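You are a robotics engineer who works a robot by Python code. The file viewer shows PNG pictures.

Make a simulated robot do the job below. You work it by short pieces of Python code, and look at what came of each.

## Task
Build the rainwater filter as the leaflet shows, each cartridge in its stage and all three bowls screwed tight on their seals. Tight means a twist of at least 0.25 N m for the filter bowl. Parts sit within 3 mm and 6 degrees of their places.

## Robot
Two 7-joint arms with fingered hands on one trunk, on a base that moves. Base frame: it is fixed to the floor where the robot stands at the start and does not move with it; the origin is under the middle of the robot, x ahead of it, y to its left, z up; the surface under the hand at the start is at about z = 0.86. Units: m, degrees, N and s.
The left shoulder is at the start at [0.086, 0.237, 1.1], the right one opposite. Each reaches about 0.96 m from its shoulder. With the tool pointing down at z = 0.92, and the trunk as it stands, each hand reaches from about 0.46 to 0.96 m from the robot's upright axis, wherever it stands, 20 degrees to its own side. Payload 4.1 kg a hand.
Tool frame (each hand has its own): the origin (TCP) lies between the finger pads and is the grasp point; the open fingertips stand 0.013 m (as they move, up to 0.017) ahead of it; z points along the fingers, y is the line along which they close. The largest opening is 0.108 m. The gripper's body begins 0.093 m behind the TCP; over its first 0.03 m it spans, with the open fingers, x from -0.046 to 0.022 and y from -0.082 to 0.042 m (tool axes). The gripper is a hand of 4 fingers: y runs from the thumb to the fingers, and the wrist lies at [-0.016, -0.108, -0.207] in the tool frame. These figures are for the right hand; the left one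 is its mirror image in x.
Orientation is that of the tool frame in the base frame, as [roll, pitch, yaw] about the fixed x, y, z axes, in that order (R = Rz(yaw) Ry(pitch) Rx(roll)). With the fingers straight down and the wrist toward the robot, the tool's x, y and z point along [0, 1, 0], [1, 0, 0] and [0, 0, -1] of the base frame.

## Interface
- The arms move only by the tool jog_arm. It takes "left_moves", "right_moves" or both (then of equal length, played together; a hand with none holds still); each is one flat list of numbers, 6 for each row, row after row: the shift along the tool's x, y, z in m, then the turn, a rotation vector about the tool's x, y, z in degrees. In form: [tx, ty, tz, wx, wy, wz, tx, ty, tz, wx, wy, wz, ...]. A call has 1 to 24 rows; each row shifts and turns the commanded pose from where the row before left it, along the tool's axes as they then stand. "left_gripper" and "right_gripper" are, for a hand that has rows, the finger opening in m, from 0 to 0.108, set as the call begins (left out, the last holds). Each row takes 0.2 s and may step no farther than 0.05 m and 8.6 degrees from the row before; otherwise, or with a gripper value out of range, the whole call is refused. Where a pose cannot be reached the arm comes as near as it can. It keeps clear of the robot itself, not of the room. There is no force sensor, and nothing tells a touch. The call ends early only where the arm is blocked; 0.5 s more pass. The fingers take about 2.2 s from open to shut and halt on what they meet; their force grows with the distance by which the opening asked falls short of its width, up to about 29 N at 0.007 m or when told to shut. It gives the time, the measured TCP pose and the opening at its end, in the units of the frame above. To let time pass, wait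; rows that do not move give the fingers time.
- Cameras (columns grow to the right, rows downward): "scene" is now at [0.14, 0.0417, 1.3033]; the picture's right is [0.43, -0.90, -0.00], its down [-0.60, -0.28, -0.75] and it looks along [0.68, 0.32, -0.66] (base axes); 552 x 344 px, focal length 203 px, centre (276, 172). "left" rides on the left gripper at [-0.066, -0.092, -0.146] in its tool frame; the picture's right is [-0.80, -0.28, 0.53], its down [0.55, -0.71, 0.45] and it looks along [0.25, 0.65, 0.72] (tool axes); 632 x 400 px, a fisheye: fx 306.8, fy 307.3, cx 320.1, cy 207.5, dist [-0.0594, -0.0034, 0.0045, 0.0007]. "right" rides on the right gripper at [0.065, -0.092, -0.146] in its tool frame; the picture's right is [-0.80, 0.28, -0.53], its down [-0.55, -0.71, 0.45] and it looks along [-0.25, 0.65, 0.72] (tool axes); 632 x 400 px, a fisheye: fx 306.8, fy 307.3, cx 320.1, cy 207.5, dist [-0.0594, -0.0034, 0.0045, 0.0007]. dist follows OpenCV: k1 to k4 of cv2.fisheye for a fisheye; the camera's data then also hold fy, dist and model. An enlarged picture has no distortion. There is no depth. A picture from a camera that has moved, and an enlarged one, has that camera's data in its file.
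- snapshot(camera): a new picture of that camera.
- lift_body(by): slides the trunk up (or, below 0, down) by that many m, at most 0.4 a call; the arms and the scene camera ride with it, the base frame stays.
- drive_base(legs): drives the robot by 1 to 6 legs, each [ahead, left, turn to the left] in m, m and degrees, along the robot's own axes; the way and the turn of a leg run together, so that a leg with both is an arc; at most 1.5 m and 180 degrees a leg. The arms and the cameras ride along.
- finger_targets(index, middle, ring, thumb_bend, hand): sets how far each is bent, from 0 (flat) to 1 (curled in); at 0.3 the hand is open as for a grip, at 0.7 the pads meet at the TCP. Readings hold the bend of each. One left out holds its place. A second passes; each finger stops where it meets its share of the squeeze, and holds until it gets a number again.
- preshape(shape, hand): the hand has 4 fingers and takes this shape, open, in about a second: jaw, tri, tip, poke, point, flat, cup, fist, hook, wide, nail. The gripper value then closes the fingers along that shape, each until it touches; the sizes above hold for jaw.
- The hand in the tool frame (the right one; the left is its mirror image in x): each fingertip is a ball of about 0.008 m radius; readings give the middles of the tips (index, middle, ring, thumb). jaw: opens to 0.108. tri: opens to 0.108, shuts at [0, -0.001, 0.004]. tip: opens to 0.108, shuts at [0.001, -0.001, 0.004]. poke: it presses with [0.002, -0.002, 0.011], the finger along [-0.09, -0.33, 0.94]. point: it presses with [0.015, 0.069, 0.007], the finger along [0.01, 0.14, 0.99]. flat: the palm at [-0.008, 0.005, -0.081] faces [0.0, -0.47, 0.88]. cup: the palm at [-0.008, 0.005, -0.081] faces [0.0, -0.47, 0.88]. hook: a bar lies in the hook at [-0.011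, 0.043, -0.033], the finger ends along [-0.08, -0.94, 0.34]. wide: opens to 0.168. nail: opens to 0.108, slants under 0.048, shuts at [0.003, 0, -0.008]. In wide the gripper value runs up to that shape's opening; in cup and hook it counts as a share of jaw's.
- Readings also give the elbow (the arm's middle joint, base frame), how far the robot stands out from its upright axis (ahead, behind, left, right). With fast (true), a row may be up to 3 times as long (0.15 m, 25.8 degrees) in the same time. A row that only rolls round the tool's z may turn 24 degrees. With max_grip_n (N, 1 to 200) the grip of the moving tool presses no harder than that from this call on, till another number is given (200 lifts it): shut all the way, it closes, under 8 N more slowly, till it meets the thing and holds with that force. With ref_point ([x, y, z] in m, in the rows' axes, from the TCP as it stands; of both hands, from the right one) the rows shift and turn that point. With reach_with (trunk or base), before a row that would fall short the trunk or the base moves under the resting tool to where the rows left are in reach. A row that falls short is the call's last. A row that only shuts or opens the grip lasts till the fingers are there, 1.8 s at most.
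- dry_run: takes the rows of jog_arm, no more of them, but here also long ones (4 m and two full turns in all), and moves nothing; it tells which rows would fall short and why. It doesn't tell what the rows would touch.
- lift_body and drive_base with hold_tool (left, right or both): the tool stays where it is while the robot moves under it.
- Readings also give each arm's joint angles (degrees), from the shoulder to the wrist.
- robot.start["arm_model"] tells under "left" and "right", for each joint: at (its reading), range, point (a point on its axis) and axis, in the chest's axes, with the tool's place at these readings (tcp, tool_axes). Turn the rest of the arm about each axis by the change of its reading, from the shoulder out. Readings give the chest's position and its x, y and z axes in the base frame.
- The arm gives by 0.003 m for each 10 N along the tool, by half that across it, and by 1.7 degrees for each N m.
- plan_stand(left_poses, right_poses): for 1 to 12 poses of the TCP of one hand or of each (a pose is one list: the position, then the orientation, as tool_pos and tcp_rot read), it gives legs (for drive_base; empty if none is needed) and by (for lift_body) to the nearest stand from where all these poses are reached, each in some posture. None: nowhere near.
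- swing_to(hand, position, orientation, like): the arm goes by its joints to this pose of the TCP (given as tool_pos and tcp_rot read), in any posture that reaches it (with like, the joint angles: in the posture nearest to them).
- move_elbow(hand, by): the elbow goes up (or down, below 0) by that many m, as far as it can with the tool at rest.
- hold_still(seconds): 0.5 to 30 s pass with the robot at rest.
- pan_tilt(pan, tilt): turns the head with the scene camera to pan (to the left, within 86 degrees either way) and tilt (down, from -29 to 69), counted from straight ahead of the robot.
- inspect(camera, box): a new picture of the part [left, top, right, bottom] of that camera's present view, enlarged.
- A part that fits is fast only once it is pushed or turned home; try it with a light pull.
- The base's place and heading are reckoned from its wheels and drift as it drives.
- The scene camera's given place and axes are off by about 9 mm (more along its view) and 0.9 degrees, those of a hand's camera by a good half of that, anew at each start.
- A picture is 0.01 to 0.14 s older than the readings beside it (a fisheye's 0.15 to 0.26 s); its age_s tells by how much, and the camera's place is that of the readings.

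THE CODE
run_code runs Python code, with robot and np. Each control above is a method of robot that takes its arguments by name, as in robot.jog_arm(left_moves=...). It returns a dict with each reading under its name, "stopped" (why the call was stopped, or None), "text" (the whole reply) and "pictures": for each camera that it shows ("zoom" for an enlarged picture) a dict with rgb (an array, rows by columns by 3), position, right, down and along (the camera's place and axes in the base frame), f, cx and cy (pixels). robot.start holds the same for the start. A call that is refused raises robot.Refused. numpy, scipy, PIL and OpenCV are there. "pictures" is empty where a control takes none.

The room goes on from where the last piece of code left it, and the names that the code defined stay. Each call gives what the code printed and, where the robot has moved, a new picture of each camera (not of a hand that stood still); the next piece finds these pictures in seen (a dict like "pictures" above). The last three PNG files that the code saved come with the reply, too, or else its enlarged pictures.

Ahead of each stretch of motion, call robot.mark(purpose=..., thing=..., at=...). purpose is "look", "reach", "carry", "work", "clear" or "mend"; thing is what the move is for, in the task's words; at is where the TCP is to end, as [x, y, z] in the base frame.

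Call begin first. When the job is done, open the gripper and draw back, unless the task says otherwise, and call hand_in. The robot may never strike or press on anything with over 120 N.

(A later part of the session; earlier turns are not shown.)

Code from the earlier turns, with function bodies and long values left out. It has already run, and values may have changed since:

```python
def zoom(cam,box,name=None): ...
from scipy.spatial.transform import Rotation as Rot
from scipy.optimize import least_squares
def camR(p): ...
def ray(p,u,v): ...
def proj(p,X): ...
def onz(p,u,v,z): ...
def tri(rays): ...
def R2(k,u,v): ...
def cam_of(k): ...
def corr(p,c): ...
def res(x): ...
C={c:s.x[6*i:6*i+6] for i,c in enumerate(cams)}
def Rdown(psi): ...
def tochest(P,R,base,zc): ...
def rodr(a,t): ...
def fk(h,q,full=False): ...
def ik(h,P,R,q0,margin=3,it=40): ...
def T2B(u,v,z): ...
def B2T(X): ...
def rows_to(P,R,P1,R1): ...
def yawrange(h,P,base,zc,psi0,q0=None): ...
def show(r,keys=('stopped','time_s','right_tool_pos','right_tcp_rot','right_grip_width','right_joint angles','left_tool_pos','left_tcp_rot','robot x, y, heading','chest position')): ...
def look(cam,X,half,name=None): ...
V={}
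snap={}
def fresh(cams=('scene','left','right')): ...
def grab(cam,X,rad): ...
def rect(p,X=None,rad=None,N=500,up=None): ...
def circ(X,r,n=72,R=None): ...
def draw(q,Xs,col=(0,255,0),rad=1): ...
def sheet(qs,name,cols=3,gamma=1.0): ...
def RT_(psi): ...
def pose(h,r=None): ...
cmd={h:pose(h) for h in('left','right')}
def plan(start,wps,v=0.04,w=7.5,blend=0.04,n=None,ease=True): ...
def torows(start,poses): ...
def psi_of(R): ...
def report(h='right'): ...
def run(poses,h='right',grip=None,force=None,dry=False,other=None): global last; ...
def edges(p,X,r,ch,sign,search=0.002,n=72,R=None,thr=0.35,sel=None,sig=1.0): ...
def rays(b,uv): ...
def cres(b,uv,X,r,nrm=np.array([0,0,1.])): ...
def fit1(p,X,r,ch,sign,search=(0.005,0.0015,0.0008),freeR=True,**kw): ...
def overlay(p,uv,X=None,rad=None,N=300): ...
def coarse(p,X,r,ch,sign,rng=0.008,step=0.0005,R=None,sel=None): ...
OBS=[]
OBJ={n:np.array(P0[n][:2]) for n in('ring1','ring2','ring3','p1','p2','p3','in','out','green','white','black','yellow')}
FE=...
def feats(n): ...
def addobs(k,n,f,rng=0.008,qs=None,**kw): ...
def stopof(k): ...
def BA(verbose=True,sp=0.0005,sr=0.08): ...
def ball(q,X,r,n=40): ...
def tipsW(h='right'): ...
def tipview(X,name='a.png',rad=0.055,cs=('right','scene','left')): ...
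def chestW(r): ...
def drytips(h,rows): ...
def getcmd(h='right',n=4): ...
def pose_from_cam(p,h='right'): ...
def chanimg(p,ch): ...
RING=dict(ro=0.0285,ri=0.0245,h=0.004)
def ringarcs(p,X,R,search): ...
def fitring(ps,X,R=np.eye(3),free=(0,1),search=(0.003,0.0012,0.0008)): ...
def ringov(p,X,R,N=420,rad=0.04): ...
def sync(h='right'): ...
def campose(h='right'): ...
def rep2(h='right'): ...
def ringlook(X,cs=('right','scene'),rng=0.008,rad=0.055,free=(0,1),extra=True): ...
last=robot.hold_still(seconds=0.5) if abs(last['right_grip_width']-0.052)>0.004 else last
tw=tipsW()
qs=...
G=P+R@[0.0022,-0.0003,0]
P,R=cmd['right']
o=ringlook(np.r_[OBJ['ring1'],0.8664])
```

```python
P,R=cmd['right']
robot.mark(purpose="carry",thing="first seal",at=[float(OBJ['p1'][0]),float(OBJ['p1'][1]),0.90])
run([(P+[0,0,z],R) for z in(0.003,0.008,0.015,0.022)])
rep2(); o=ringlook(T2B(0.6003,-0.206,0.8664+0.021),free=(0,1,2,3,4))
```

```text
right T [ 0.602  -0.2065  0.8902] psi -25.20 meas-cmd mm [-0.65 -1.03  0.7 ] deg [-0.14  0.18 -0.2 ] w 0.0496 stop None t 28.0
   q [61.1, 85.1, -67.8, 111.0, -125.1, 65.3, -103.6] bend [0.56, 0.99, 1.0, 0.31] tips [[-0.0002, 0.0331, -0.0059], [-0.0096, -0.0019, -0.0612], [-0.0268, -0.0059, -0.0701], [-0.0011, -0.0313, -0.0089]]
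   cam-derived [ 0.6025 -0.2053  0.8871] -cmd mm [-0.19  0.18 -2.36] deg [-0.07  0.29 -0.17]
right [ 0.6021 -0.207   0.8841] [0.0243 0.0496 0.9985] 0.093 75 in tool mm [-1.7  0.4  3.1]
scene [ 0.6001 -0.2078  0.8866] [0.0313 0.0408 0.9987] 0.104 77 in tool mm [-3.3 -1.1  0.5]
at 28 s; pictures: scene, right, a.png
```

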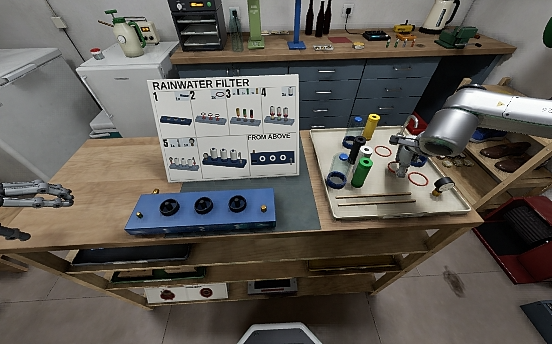

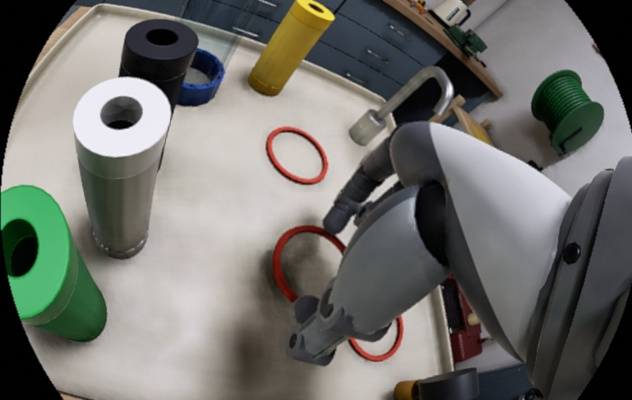

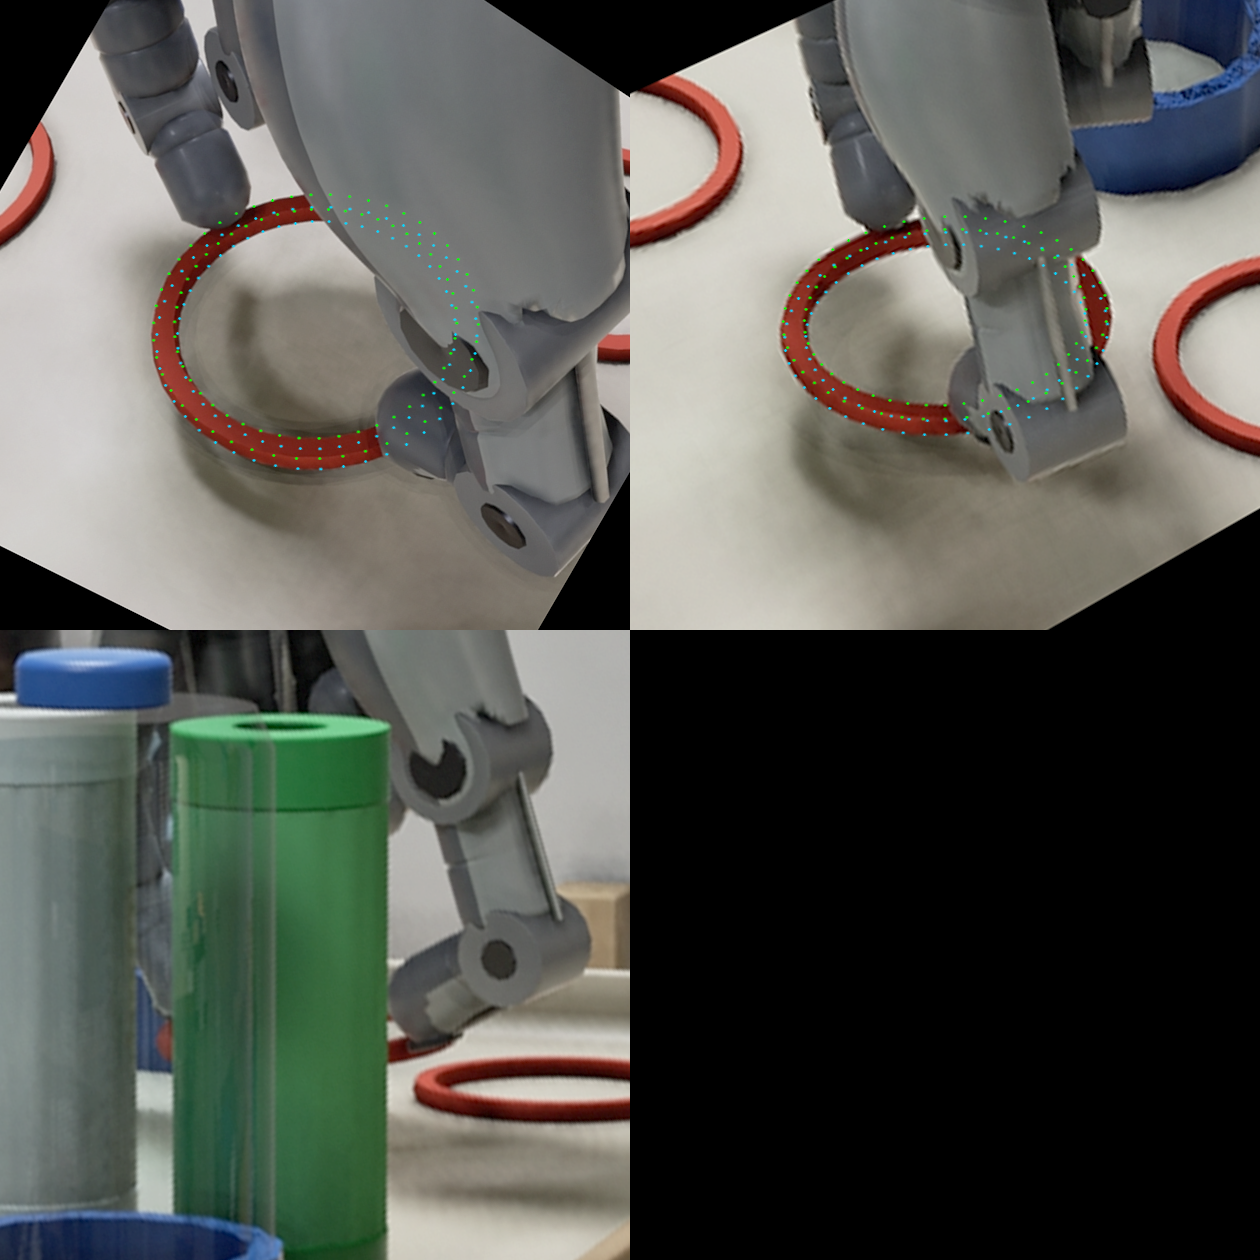

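```python
P,R0=cmd['right']; R=RT_(15); G=np.r_[OBJ['p1'],0]-R@[-0.002,0,0]
pp=plan(cmd['right'],[(P+[0,0,0.115],RT_(-22)),(T2B(0.50,0.1,1.01),RT_(-5)),(G+[0,0,0.99],R),(G+[0,0,0.932],R)],v=0.042,blend=0.04)
print(len(pp)); print(np.array([B2T(p) for p,_ in pp]).round(3).tolist())
run(pp); rep2()
```

```text
23
[[0.603, -0.205, 0.91], [0.603, -0.205, 0.95], [0.601, -0.202, 0.986], [0.594, -0.18, 1.004], [0.582, -0.144, 1.006], [0.569, -0.106, 1.006], [0.556, -0.068, 1.007], [0.544, -0.03, 1.008], [0.531, 0.008, 1.008], [0.518, 0.046, 1.009], [0.506, 0.084, 1.009], [0.499, 0.123, 1.009], [0.496, 0.163, 1.007], [0.493, 0.203, 1.004], [0.491, 0.243, 1.002], [0.488, 0.283, 1.0], [0.486, 0.323, 0.998], [0.483, 0.363, 0.996], [0.48, 0.403, 0.994], [0.478, 0.442, 0.991], [0.476, 0.466, 0.973], [0.476, 0.471, 0.946], [0.476, 0.471, 0.932]]
right T [0.4789 0.4709 0.9346] psi 14.90 meas-cmd mm [2.85 0.27 2.6 ] deg [ 0.07  0.12 -0.1 ] w 0.0492 stop None t 33.8
   q [97.8, 1.0, -74.9, 85.7, -124.4, 86.0, -89.5] bend [0.56, 0.99, 1.0, 0.31] tips [[-0.0002, 0.0331, -0.0059], [-0.0096, -0.0019, -0.0612], [-0.0267, -0.0056, -0.0701], [-0.0005, -0.0301, -0.0092]]
   cam-derived [0.4782 0.4696 0.9333] -cmd mm [ 2.12 -1.02  1.27] deg [-0.14  0.23 -0.05]
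at 34 s; pictures: scene, right
```

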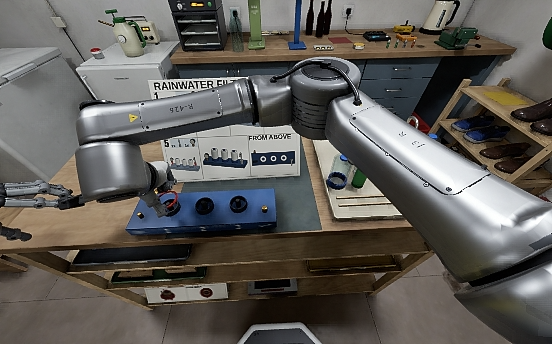

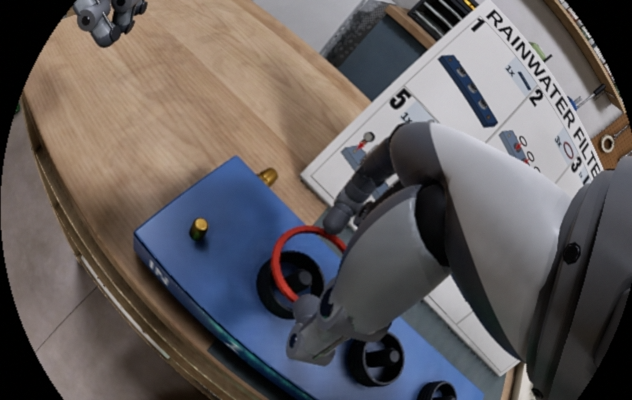

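```python
fresh(); qs=[]
for n in('p1','p2'):
    V[f'D_right_{n}']=grab('right',np.r_[OBJ[n],0.9085],0.03); addobs(f'D_right_{n}',n,'coli',rng=0.005,qs=qs)
V['D_right_in']=grab('right',np.r_[OBJ['in'],0.908],0.015); addobs('D_right_in','in','in',rng=0.005,qs=qs)
addobs('D_right_p2','p2','post',rng=0.003,qs=qs)
sheet(qs,'b.png',4,gamma=0.7)
def anchor(p,n,f='coli',depth=False,rng=0.004):
    """copy of p, its place shifted so that feature f of part n lies where the map has it"""
    z,r,ch,sg=FE[f]; X0=np.r_[OBJ[n],z]; X=coarse(p,X0,r,ch,sg,rng); b=corr(p,C[p['cam']])
    d=X0-b['position']; d/=np.linalg.norm(d); e1=np.cross(d,[0,0,1.]);e1/=np.linalg.norm(e1);e2=np.cross(d,e1)
    for sr in(0.001,0.0006):
        uv=edges(p,X,r,ch,sg,sr); B=np.array([e1,e2,d]) if depth else np.array([e1,e2])
        s=least_squares(lambda x:cres(b,uv,X0+x@B,r)*1000,B@(X-X0),loss='cauchy',f_scale=0.12,x_scale=0.001); X=X0+s.x@B
    q=dict(p); q['position']=p['position']-(X-X0); q['err']=(B2T(X-X0)*1000).round(2),round(float(np.median(np.abs(s.fun))),3),len(uv)
    return q
def ringover(n,Xg,Qg=np.eye(3),cs=('right','scene','left'),rad=0.045,f='coli'):
    fresh(); ps=[]; Xc=np.r_[OBJ[n],(0.9085+Xg[2])/2]
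    for c in cs:
        p=anchor(grab(c,Xc,rad),n,f); ps.append(p); print(c,'collar offset',p['err'])
    Y=coarse(ps[0],Xg,RING['ro'],'nred',-1,0.005,R=Qg)
    Y,Q,e,k=fitring(ps[:1],Y,Qg,free=(0,1,2,3,4)); print('right only',B2T(Y),B2T(Q[:,2]),e,k)
    Y,Q,e,k=fitring(ps,Y,Q,free=(0,1,2,3,4)); print('all',B2T(Y),B2T(Q[:,2]),e,k,'off collar mm',(B2T(Y-np.r_[OBJ[n],0.9085])*1000).round(2))
    qs=[]
    for p in ps:
        q=rect(p,Xc,rad,630)
        for r in(RING['ro'],RING['ri']): draw(q,circ(Y,r,48,Q))
        draw(q,circ(np.r_[OBJ[n],FE['coli'][0]],FE['coli'][1],48),(255,255,0)); qs.append(q)
    sheet(qs,'a.png',2,gamma=0.7); return Y,Q
P,R=campose(); Y,Q=ringover('p1',P+R@[-0.002,0,0.002])
print('in tool',R.T@(Y-P),R.T@Q[:,2])
```

```text
D_right_p1 coli [0.4763 0.4685 0.9085] 0.02003 27 0.146
D_right_p2 coli [0.4758 0.3776 0.9085] 0.01999 48 0.033
D_right_in in [0.4542 0.5372 0.9081] 0.00342 72 0.081
D_right_p2 post [0.476  0.3774 0.9185] 0.00475 68 0.133
right collar offset (array([-0.21, -0.17, -0.1 ]), 0.162, 38)
scene collar offset (array([ 0.16, -0.3 , -0.07]), 0.002, 35)
left collar offset (array([ 0.17,  0.44, -0.73]), 0.041, 64)
right only [0.4753 0.4692 0.9361] [0.0293 0.1043 0.9941] 0.146 73
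all [0.4797 0.4692 0.9315] [-0.0115  0.1118  0.9937] 0.209 265 off collar mm [ 3.14  0.53 23.  ]
in tool [-0.0008  0.0014  0.0018] [ 0.1097  0.0133 -0.9939]
at 34 s; pictures: b.png, a.png
```

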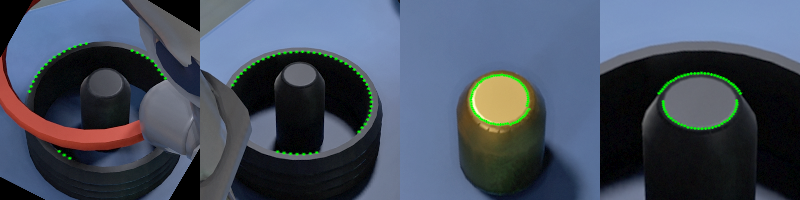

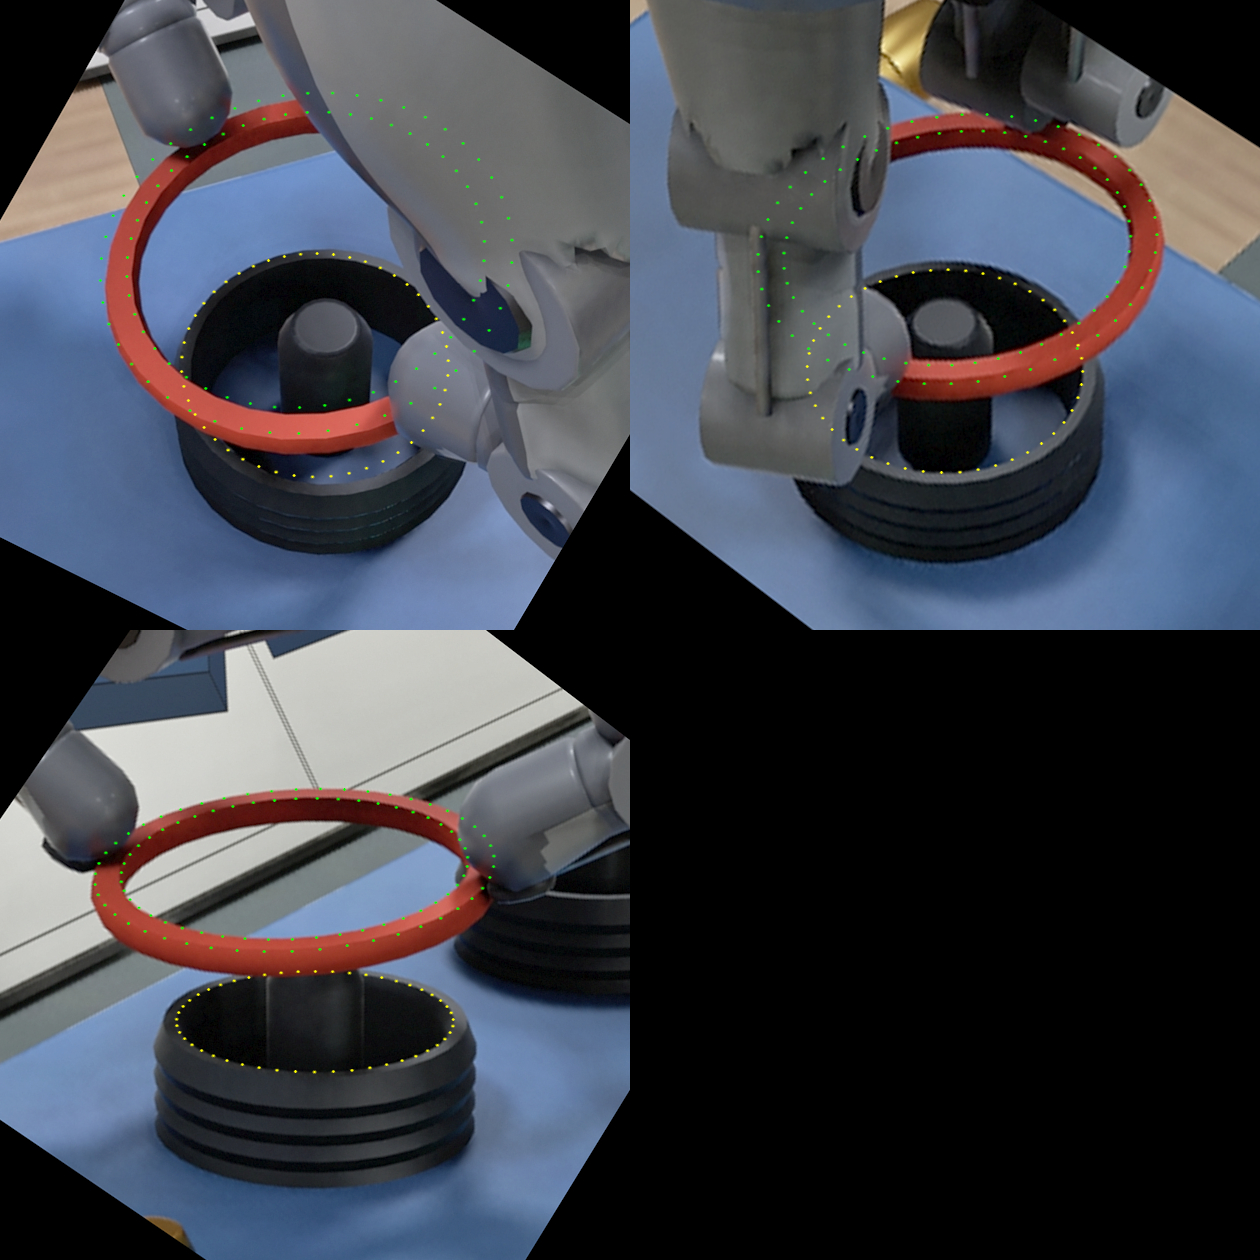

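```python
def ringover(n,Xg,Qg=np.eye(3),cs=('scene','left'),rad=0.045,f='coli',anch=True):
    fresh(); ps=[]; Xc=np.r_[OBJ[n],(0.9085+Xg[2])/2]
    for c in cs:
        p=grab(c,Xc,rad)
        if anch: p=anchor(p,n,f,rng=0.002); print(c,'collar offset',p['err'])
        elif c in ANC: p['position']=p['position']-ANC[c]
        if anch: ANC[c]=T2B(*p['err'][0])/1000
        ps.append(p)
    rs=[]
    for p in ps:
        Y=coarse(p,Xg,RING['ro'],'nred',-1,0.005,R=Qg); o=corr(p,C[p['cam']])['position']; rs.append((o,(Y-o)/np.linalg.norm(Y-o)))
    Y=tri(rs)[0] if len(ps)>1 else Y
    Y,Q,e,k=fitring(ps,Y+[0,0,0.001],Qg,free=(0,1,2,3,4)); print('ring',B2T(Y),B2T(Q[:,2]),e,k,'off collar mm',(B2T(Y-np.r_[OBJ[n],0.9085])*1000).round(2))
    qs=[]
    for p in ps+[grab('right',Xc,rad)]:
        q=rect(p,Xc,rad,630)
        for r in(RING['ro'],RING['ri']): draw(q,circ(Y,r,48,Q))
        draw(q,circ(np.r_[OBJ[n],FE['coli'][0]],FE['coli'][1],48),(255,255,0)); qs.append(q)
    sheet(qs,'a.png',2,gamma=0.7); return Y,Q
ANC={}
OBS[:]=[o for o in OBS if o[0]!='D_right_p1']
Y,Q=ringover('p1',Y,Q)
def level(n):
    a=np.cross(n,[0,0,1.]); s=np.linalg.norm(a); return Rot.from_rotvec(a/max(s,1e-9)*np.arcsin(s)).as_matrix()
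def retarget(Y,n,Yt,h='right'):
    """commanded pose that takes the held point Y to Yt and makes its axis n upright"""
    P,R=cmd[h]; L=level(n); return Yt+L@(P-Y),L@R
tgt=retarget(Y,Q[:,2],np.r_[OBJ['p1'],0.9165])
run(plan(cmd['right'],[tgt],v=0.005,w=2.5)); rep2()
Y,Q=ringover('p1',np.r_[OBJ['p1'],0.9165])
```

```text
scene collar offset (array([ 0.15, -0.3 , -0.07]), 0.006, 36)
left collar offset (array([ 0.18,  0.45, -0.73]), 0.041, 64)
ring [0.48   0.4692 0.9315] [-0.0132  0.1099  0.9939] 0.131 200 off collar mm [ 3.37  0.54 22.97]
right T [0.4741 0.469  0.9181] psi 15.00 meas-cmd mm [ 1.38 -1.    0.87] deg [0.01 0.01 0.05] w 0.0496 stop None t 35.3
   q [93.3, 3.0, -75.4, 90.9, -129.7, 82.9, -84.2] bend [0.56, 0.99, 1.0, 0.31] tips [[-0.0002, 0.0331, -0.0059], [-0.0096, -0.0019, -0.0612], [-0.0267, -0.0056, -0.0701], [-0.0005, -0.0301, -0.0092]]
   cam-derived [0.4733 0.47   0.9154] -cmd mm [ 0.6  -0.03 -1.87] deg [-0.05  0.02  0.07]
scene collar offset (array([ 1.07, -0.02,  0.73]), 0.253, 34)
left collar offset (array([ 1.33,  1.02, -0.4 ]), 0.083, 28)
ring [0.4735 0.4673 0.9141] [-0.0028  0.0063  1.    ] 0.216 185 off collar mm [-3.09 -1.38  5.58]
at 35 s; pictures: scene, right, a.png
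```

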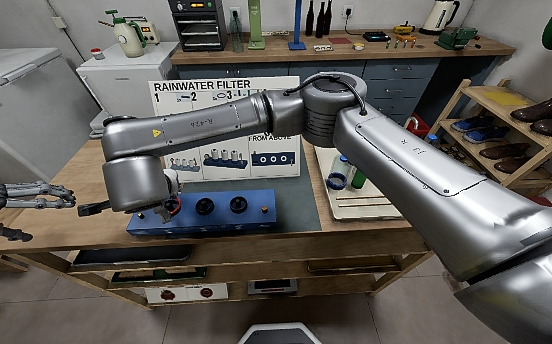

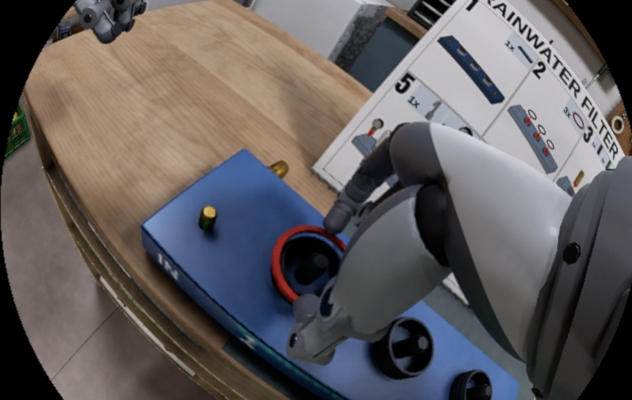

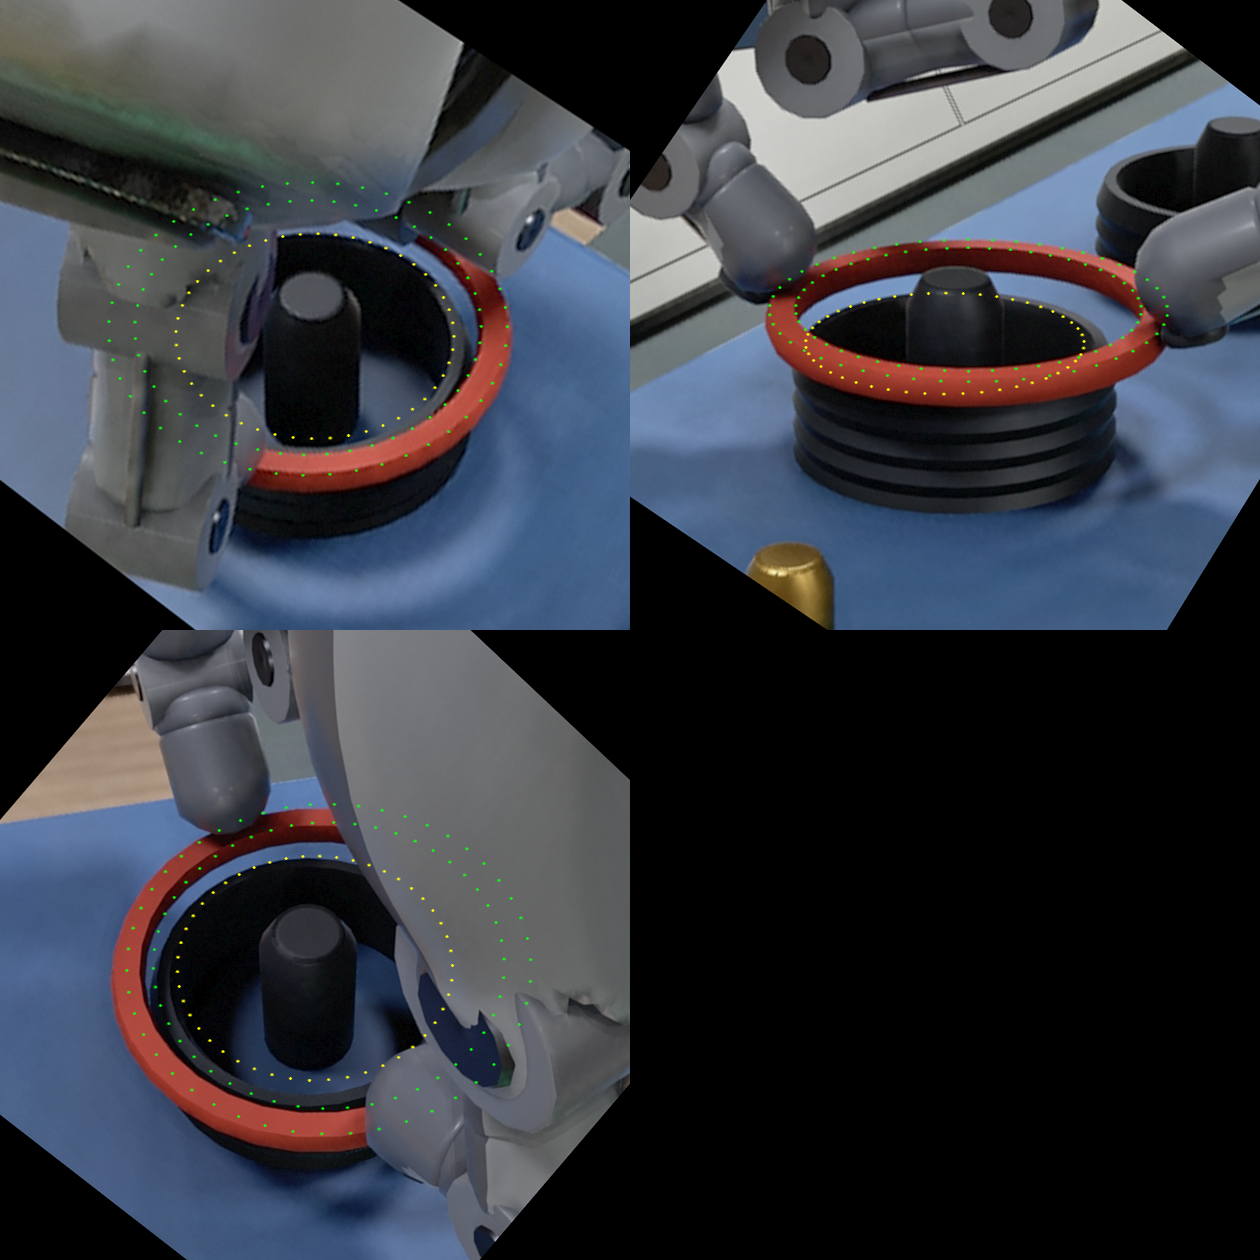

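```python
ANC={'scene':T2B(0.15,-0.3,-0.07)/1000,'left':T2B(0.18,0.45,-0.73)/1000}
for c in('scene','left','right'):
    for n in('p2','p3'):
        try: print(c,n,anchor(grab(c,np.r_[OBJ[n],0.9085],0.03),n,rng=0.003)['err'])
        except Exception as e: print(c,n,e)
Y,Q=ringover('p1',Y+T2B(0.001,0.001,0),anch=False)
```

```text
scene p2 (array([ 0.05, -0.32, -0.09]), 0.043, 60)
scene p3 (array([ 0.05, -0.22, -0.01]), 0.027, 58)
left p2 (array([-0.05,  0.26, -0.8 ]), 0.033, 28)
left p3 (array([ 0.12,  0.32, -0.94]), 0.049, 33)
right p2 (array([-0.89,  0.82, -1.21]), 0.079, 60)
right p3 (array([-0.71,  0.47, -1.11]), 0.093, 60)
ring [0.4747 0.4679 0.9144] [-0.003   0.0073  1.    ] 0.229 189 off collar mm [-1.91 -0.82  5.89]
at 35 s; pictures: a.png
```

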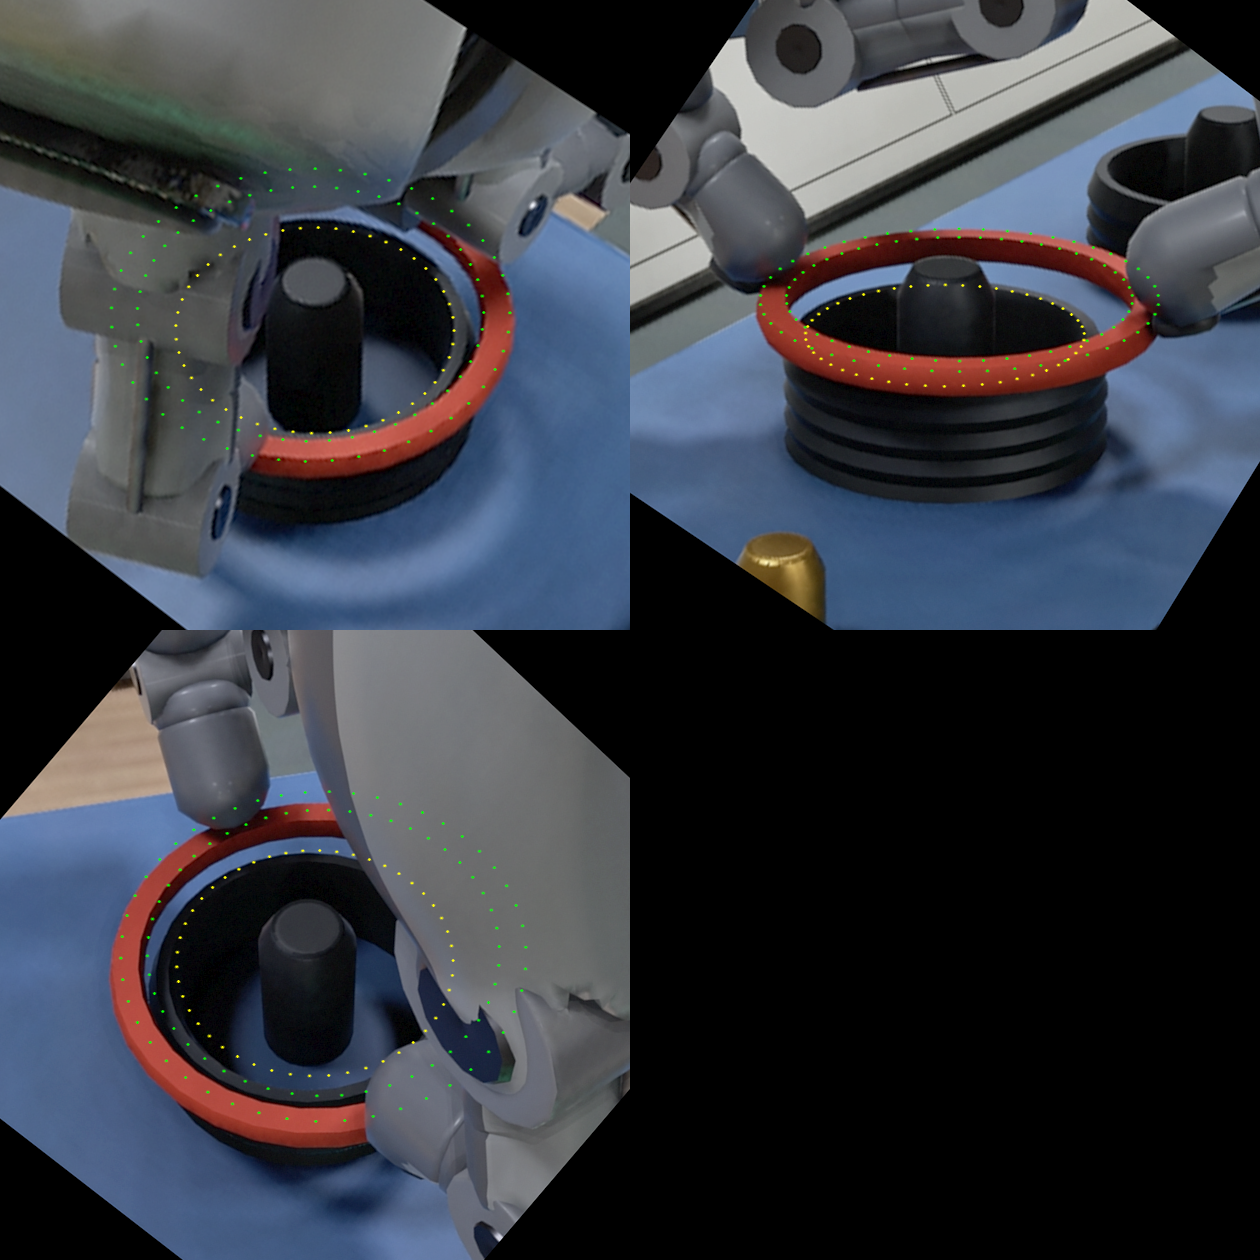

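```python
P,R=cmd['right']; d=T2B(0.0018,0.0008,0)
run([(P+d*0.7,R),(P+d+[0,0,-0.001],R),(P+d+[0,0,-0.004],R),(P+d+[0,0,-0.008],R),(P+d+[0,0,-0.012],R),(P+d+[0,0,-0.0155],R)]); rep2()
Y,Q=ringover('p1',np.r_[OBJ['p1'],0.899],anch=False)
```

```text
right T [0.4752 0.4699 0.9029] psi 15.00 meas-cmd mm [ 0.7  -0.92  1.17] deg [-0.09 -0.02  0.05] w 0.0489 stop None t 37.0
   q [92.4, 2.5, -76.6, 90.2, -130.7, 81.8, -83.9] bend [0.56, 0.99, 1.0, 0.31] tips [[-0.0002, 0.0331, -0.0059], [-0.0096, -0.0019, -0.0612], [-0.0267, -0.0056, -0.0701], [-0.0005, -0.0301, -0.0092]]
   cam-derived [0.4754 0.4687 0.9025] -cmd mm [ 0.88 -2.13  0.76] deg [-0.19 -0.07 -0.04]
ring [0.4766 0.4681 0.9008] [0.0066 0.0252 0.9997] 0.362 164 off collar mm [ 0.01 -0.6  -7.72]
at 37 s; pictures: scene, right, a.png
```

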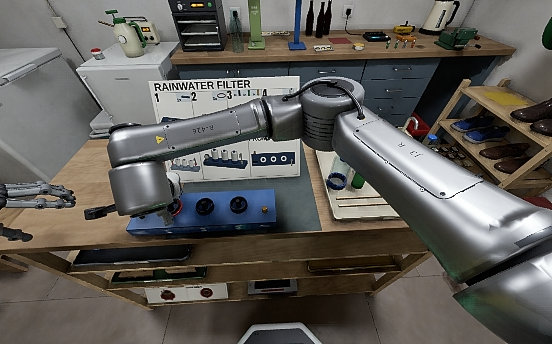

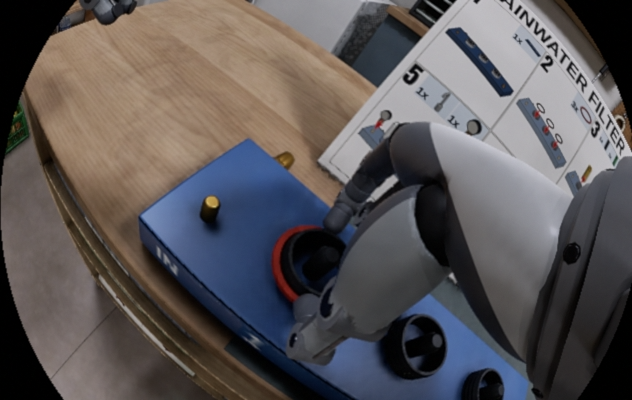

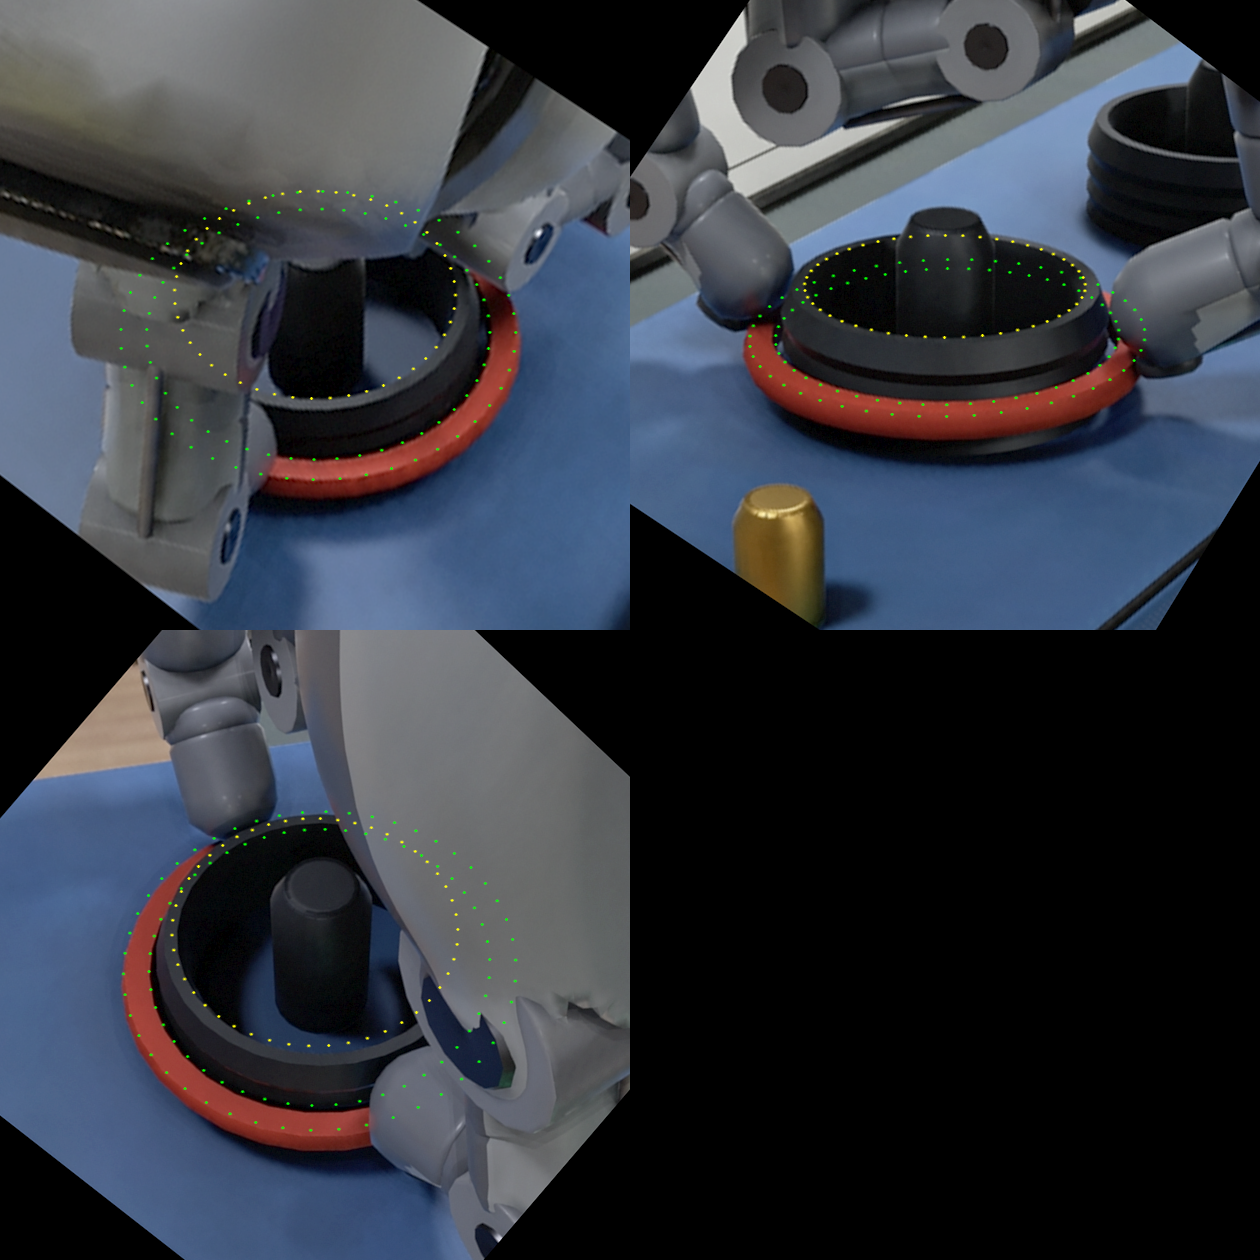

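```python
P,R=cmd['right']
run([(P+[0,0,-0.002],R)])
robot.mark(purpose="clear",thing="first seal",at=[float(P[0]),float(P[1]),0.96])
run([cmd['right']],grip=0.057,force=200)
G=np.r_[OBJ['ring2'],0]; R2_=RT_(-70); G=G-R2_@[-0.001,0,0]
robot.mark(purpose="reach",thing="second seal",at=[float(G[0]),float(G[1]),0.868])
P,R=cmd['right']
pp=plan(cmd['right'],[(P+[0,0,0.075],RT_(12)),(T2B(0.50,0.1,1.015),RT_(-25)),(G+[0,0,1.01],R2_),(G+[0,0,0.885],R2_)],v=0.046,blend=0.035); print(len(pp))
run(pp[:4]+[]) if False else None
run(pp,dry=True)
```

```text
right T [0.4767 0.4699 0.9009] psi 15.00 meas-cmd mm [ 2.23 -0.96  1.17] deg [-0.09 -0.02  0.05] w 0.0493 stop None t 37.7
   q [92.3, 2.5, -76.8, 90.1, -130.9, 81.7, -83.8] bend [0.56, 0.99, 1.0, 0.31] tips [[-0.0002, 0.0331, -0.0059], [-0.0096, -0.0019, -0.0612], [-0.0267, -0.0056, -0.0701], [-0.0005, -0.0301, -0.0092]]
right T [0.4766 0.4699 0.9012] psi 15.00 meas-cmd mm [ 2.13 -0.94  1.47] deg [-0.09 -0.02  0.05] w 0.0562 stop None t 39.0
   q [92.3, 2.5, -76.8, 90.1, -130.8, 81.7, -83.9] bend [0.52, 0.93, 0.96, 0.34] tips [[0.0003, 0.0363, -0.0031], [-0.0086, -0.0037, -0.0523], [-0.0271, -0.0069, -0.0611], [-0.0027, -0.036, -0.0054]]
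23
every row is in reach
right fingertips at the last pose, as now bent (base frame): [[0.631, -0.165, 0.888], [0.602, -0.136, 0.937], [0.585, -0.143, 0.946], [0.589, -0.106, 0.89]]
at 39 s; pictures: scene, right
```

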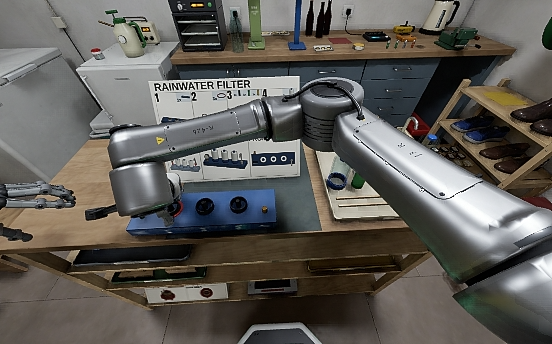

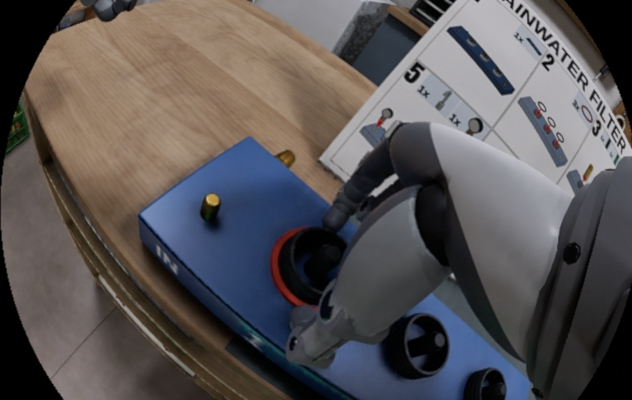

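```python
fresh(); q0=rect(grab('left',np.r_[OBJ['p1'],0.9],0.045),N=630)
run(pp,grip=0.052); rep2()
o=ringlook(np.r_[OBJ['ring2'],0.8664],extra=False)
sheet([q0,rect(grab('left',np.r_[OBJ['p1'],0.9],0.045),N=630)],'b.png',2,gamma=0.7)
```

```text
right T [ 0.5681 -0.2653  0.8849] psi -70.00 meas-cmd mm [ 0.72  1.49 -0.1 ] deg [0. 0. 0.] w 0.052 stop None t 44.6
   q [78.2, 82.9, -90.4, 107.2, -119.6, 84.2, -63.3] bend [0.55, 0.93, 0.95, 0.29] tips [[0.0001, 0.0329, -0.0058], [-0.0086, -0.0038, -0.0514], [-0.0269, -0.007, -0.0595], [-0.0013, -0.0333, -0.0065]]
   cam-derived [ 0.5683 -0.2655  0.8847] -cmd mm [ 0.9   1.21 -0.34] deg [-0.01  0.08  0.08]
right [ 0.5706 -0.2651  0.8664] [0. 0. 1.] 0.139 97 in tool mm [ 2.3  0.3 18.3]
scene [ 0.5664 -0.2673  0.8664] [0. 0. 1.] 0.073 85 in tool mm [-2.4  1.  18.3]
at 45 s; pictures: scene, right, a.png, b.png
```

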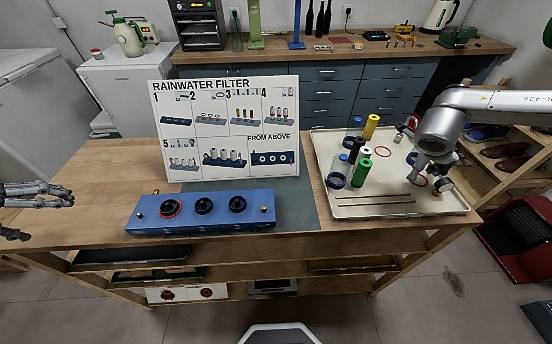

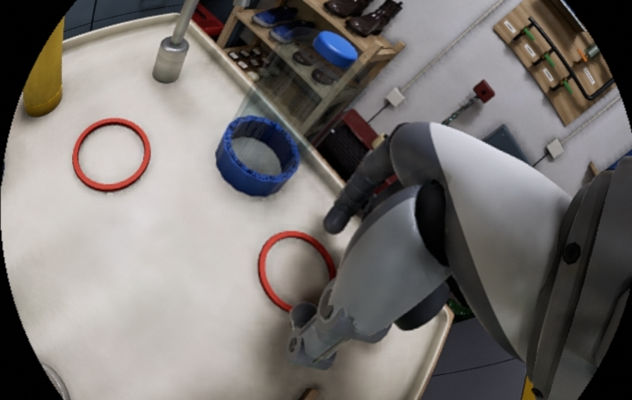

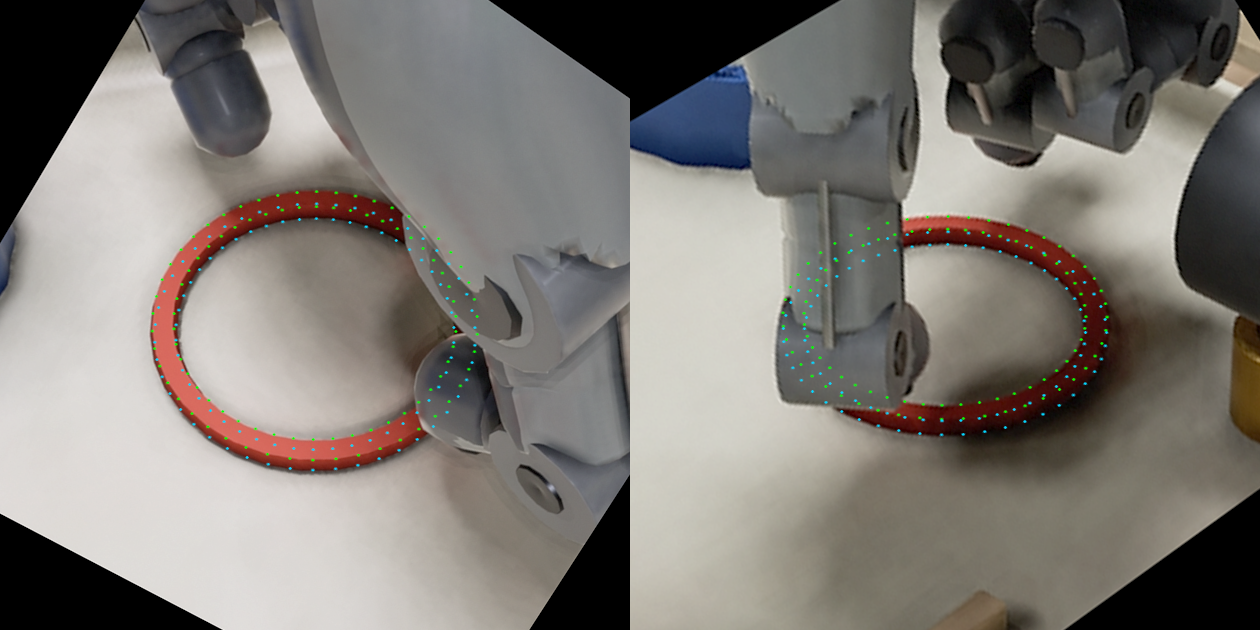

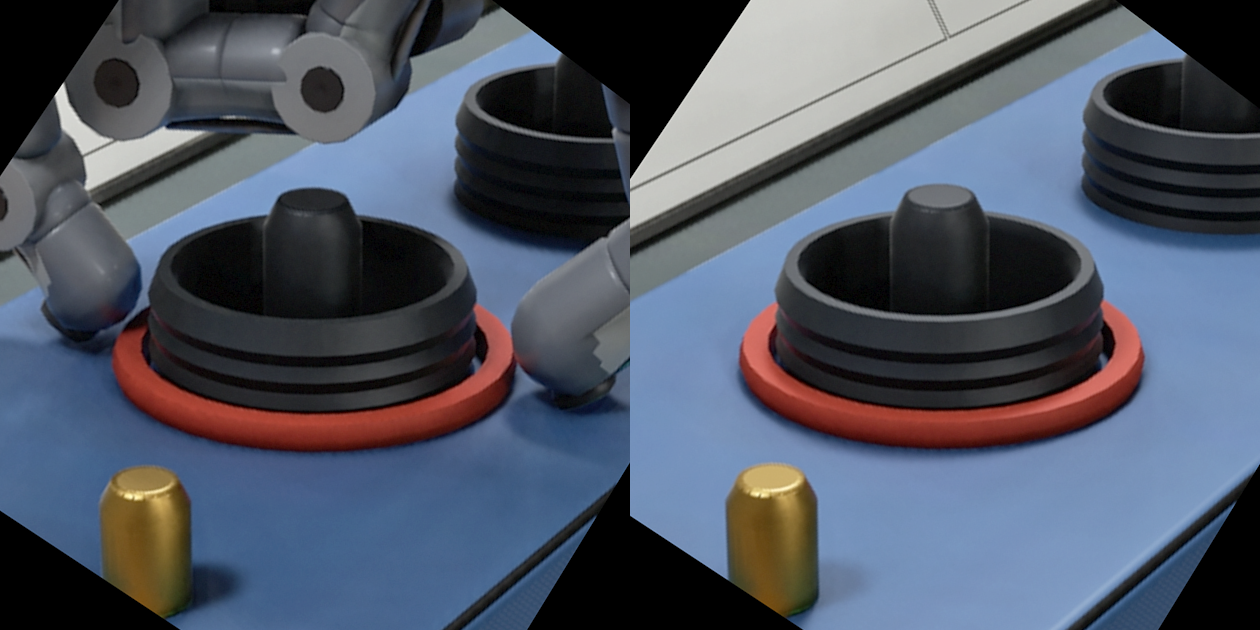

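```python
P,R=pose_from_cam(snap['right'])
Y,Q,e,n=fitring([o[0][2]],o[0][0],free=(0,1,2)); print(B2T(Y),R.T@(Y-P)*1000,e)
V['E_right_ring2']=o[0][2]; V['E_right_ring3']=grab('right',np.r_[OBJ['ring3'],0.8664],0.036)
Y,Q,e,n=fitring([V['E_right_ring3']],coarse(V['E_right_ring3'],np.r_[OBJ['ring3'],0.8664],0.0283,'nred',-1),free=(0,1,2)); print('ring3',B2T(Y),e)
qs=[]
OBJ['ring1']=T2B(0.5678,-0.1757,0)[:2]
for n in('ring2','ring3'): addobs(f'E_right_{n}',n,'ring',qs=qs)
sheet(qs,'a.png',2)
Cold={c:C[c].copy() for c in C}; OBJold=dict(OBJ); FEold={k:list(v) for k,v in FE.items()}
BA(sp=0.0008,sr=0.1)
```

```text
[ 0.5706 -0.2643  0.8676] [ 2.5402 -0.4166 17.0924] 0.053
ring3 [ 0.7061 -0.2078  0.8675] 0.052
E_right_ring2 ring [ 0.5705 -0.2651  0.8664] 0.02844 46 0.089
E_right_ring3 ring [ 0.7061 -0.2078  0.8664] 0.02906 54 0.193
  big A_left_in in in 0.35
  big O_left_l1 black hole 0.3
  big O_left_l1 yellow hole 0.61
  big E_right_ring3 ring3 ring 0.49
scene [-1.34 -1.37  5.91] [ 1.09 -1.02 -0.18] sd [1.1 1.6 1.5]
left [ 2.14 -3.75  3.76] [ 0.2  -0.45 -0.09] sd [1.6 1.3 1.4]
right [2.93 1.33 0.47] [ 0.64  0.07 -0.07] sd [1.2 1.3 1.4]
  A_left [ 0.07 -0.07 -0.8 ] [ 0.02 -0.02  0.04]
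  A_right [ 0.47 -0.43  0.95] [ 0.09 -0.07 -0.  ]
  A_scene [-0.26  0.41  0.04] [ 0.   -0.03  0.03]
  B_left [ 0.14 -0.33 -0.15] [-0.05 -0.05  0.14]
  B_right [-0.08  0.96 -1.18] [-0.04  0.02  0.05]
  C_right [-0.17 -0.12  1.6 ] [ 0.05  0.08 -0.02]
  D_right [ 0.19  0.18 -0.74] [0.03 0.   0.04]
  E_right [-0.38 -0.57 -0.58] [-0.01  0.11 -0.17]
  O_left [-0.02  0.07  0.95] [-0.05  0.05 -0.15]
  O_right [-0.4   0.16 -0.02] [ 0.02 -0.11  0.15]
  O_scene [ 0.44 -0.26 -0.07] [0.02 0.01 0.  ]
black [ 0.6634 -0.0879] [0.9 1. ]; green [ 0.563  -0.0701] [0.9 0.9]; in [0.4571 0.5381] [0.9 1. ]; out [0.4611 0.2186] [0.7 0.9]; p1 [0.478  0.4685] [0.8 1. ]; p2 [0.4792 0.3786] [0.8 0.9]; p3 [0.4803 0.2887] [0.7 0.9]; ring1 [ 0.5711 -0.1766] [0.9 1. ]; ring2 [ 0.5701 -0.2682] [1. 1.]; ring3 [ 0.7062 -0.2111] [1.1 1.1]; white [ 0.6137 -0.0891] [0.9 1. ]; yellow [ 0.786  -0.1773] [1.1 1.1]; 
coli [0.9099 0.02  ] 1.8; hole [0.9589 0.0075] 1.8; in [0.9096 0.0036] 1.8; out [0.9094 0.0059] 1.8; post [0.9201 0.0046] 1.8; ring [0.8679 0.0286] 1.8; 
cost 198.0885619171514 shift [ 0.0007 -0.0012  0.0038]
at 45 s; pictures: a.png
```

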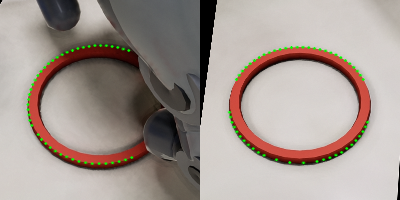

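```python
ZR=FE['ring'][0]
def ringintool():
    snap['right']=robot.snapshot(camera='right')['pictures']['right']; P,R=pose_from_cam(snap['right'])
    X=np.r_[P[:2],ZR]; p=grab('right',X,0.042); Y=coarse(p,X,0.0283,'nred',-1,0.008); Y,Q,e,n=fitring([p],Y,free=(0,1,2)); t=R.T@(Y-P)
    print('ring in tool mm',(t*1000).round(1),e,n); return t,p,Y
t,p,Y=ringintool(); P,R=cmd['right']; G=P+R@[t[0]+0.0007,t[1]-0.0025,0]
run([(np.r_[G[:2],z],R) for z in(0.882,0.877,0.873,0.870,0.8678)]); rep2()
t,p,Y=ringintool(); fresh(); sheet([ringov(p,Y,np.eye(3),630,0.045),rect(grab('left',Y,0.06),N=630)],'a.png',2,gamma=0.7)
```

```text
ring in tool mm [ 2.6  2.7 15.2] 0.045 97
right T [ 0.5695 -0.2659  0.8691] psi -70.20 meas-cmd mm [-1.01 -0.08  1.3 ] deg [-0.32 -0.01 -0.2 ] w 0.0519 stop None t 46.1
   q [76.7, 81.5, -90.8, 106.1, -121.0, 83.3, -62.1] bend [0.55, 0.93, 0.95, 0.32] tips [[0.0004, 0.0339, -0.0052], [-0.0086, -0.0038, -0.0514], [-0.0269, -0.007, -0.0595], [-0.0013, -0.0333, -0.0065]]
   cam-derived [ 0.5706 -0.2649  0.8688] -cmd mm [0.06 0.89 0.96] deg [-0.38 -0.11 -0.06]
ring in tool mm [-0.5  3.7  0.6] 0.045 78
at 46 s; pictures: scene, right, a.png
```

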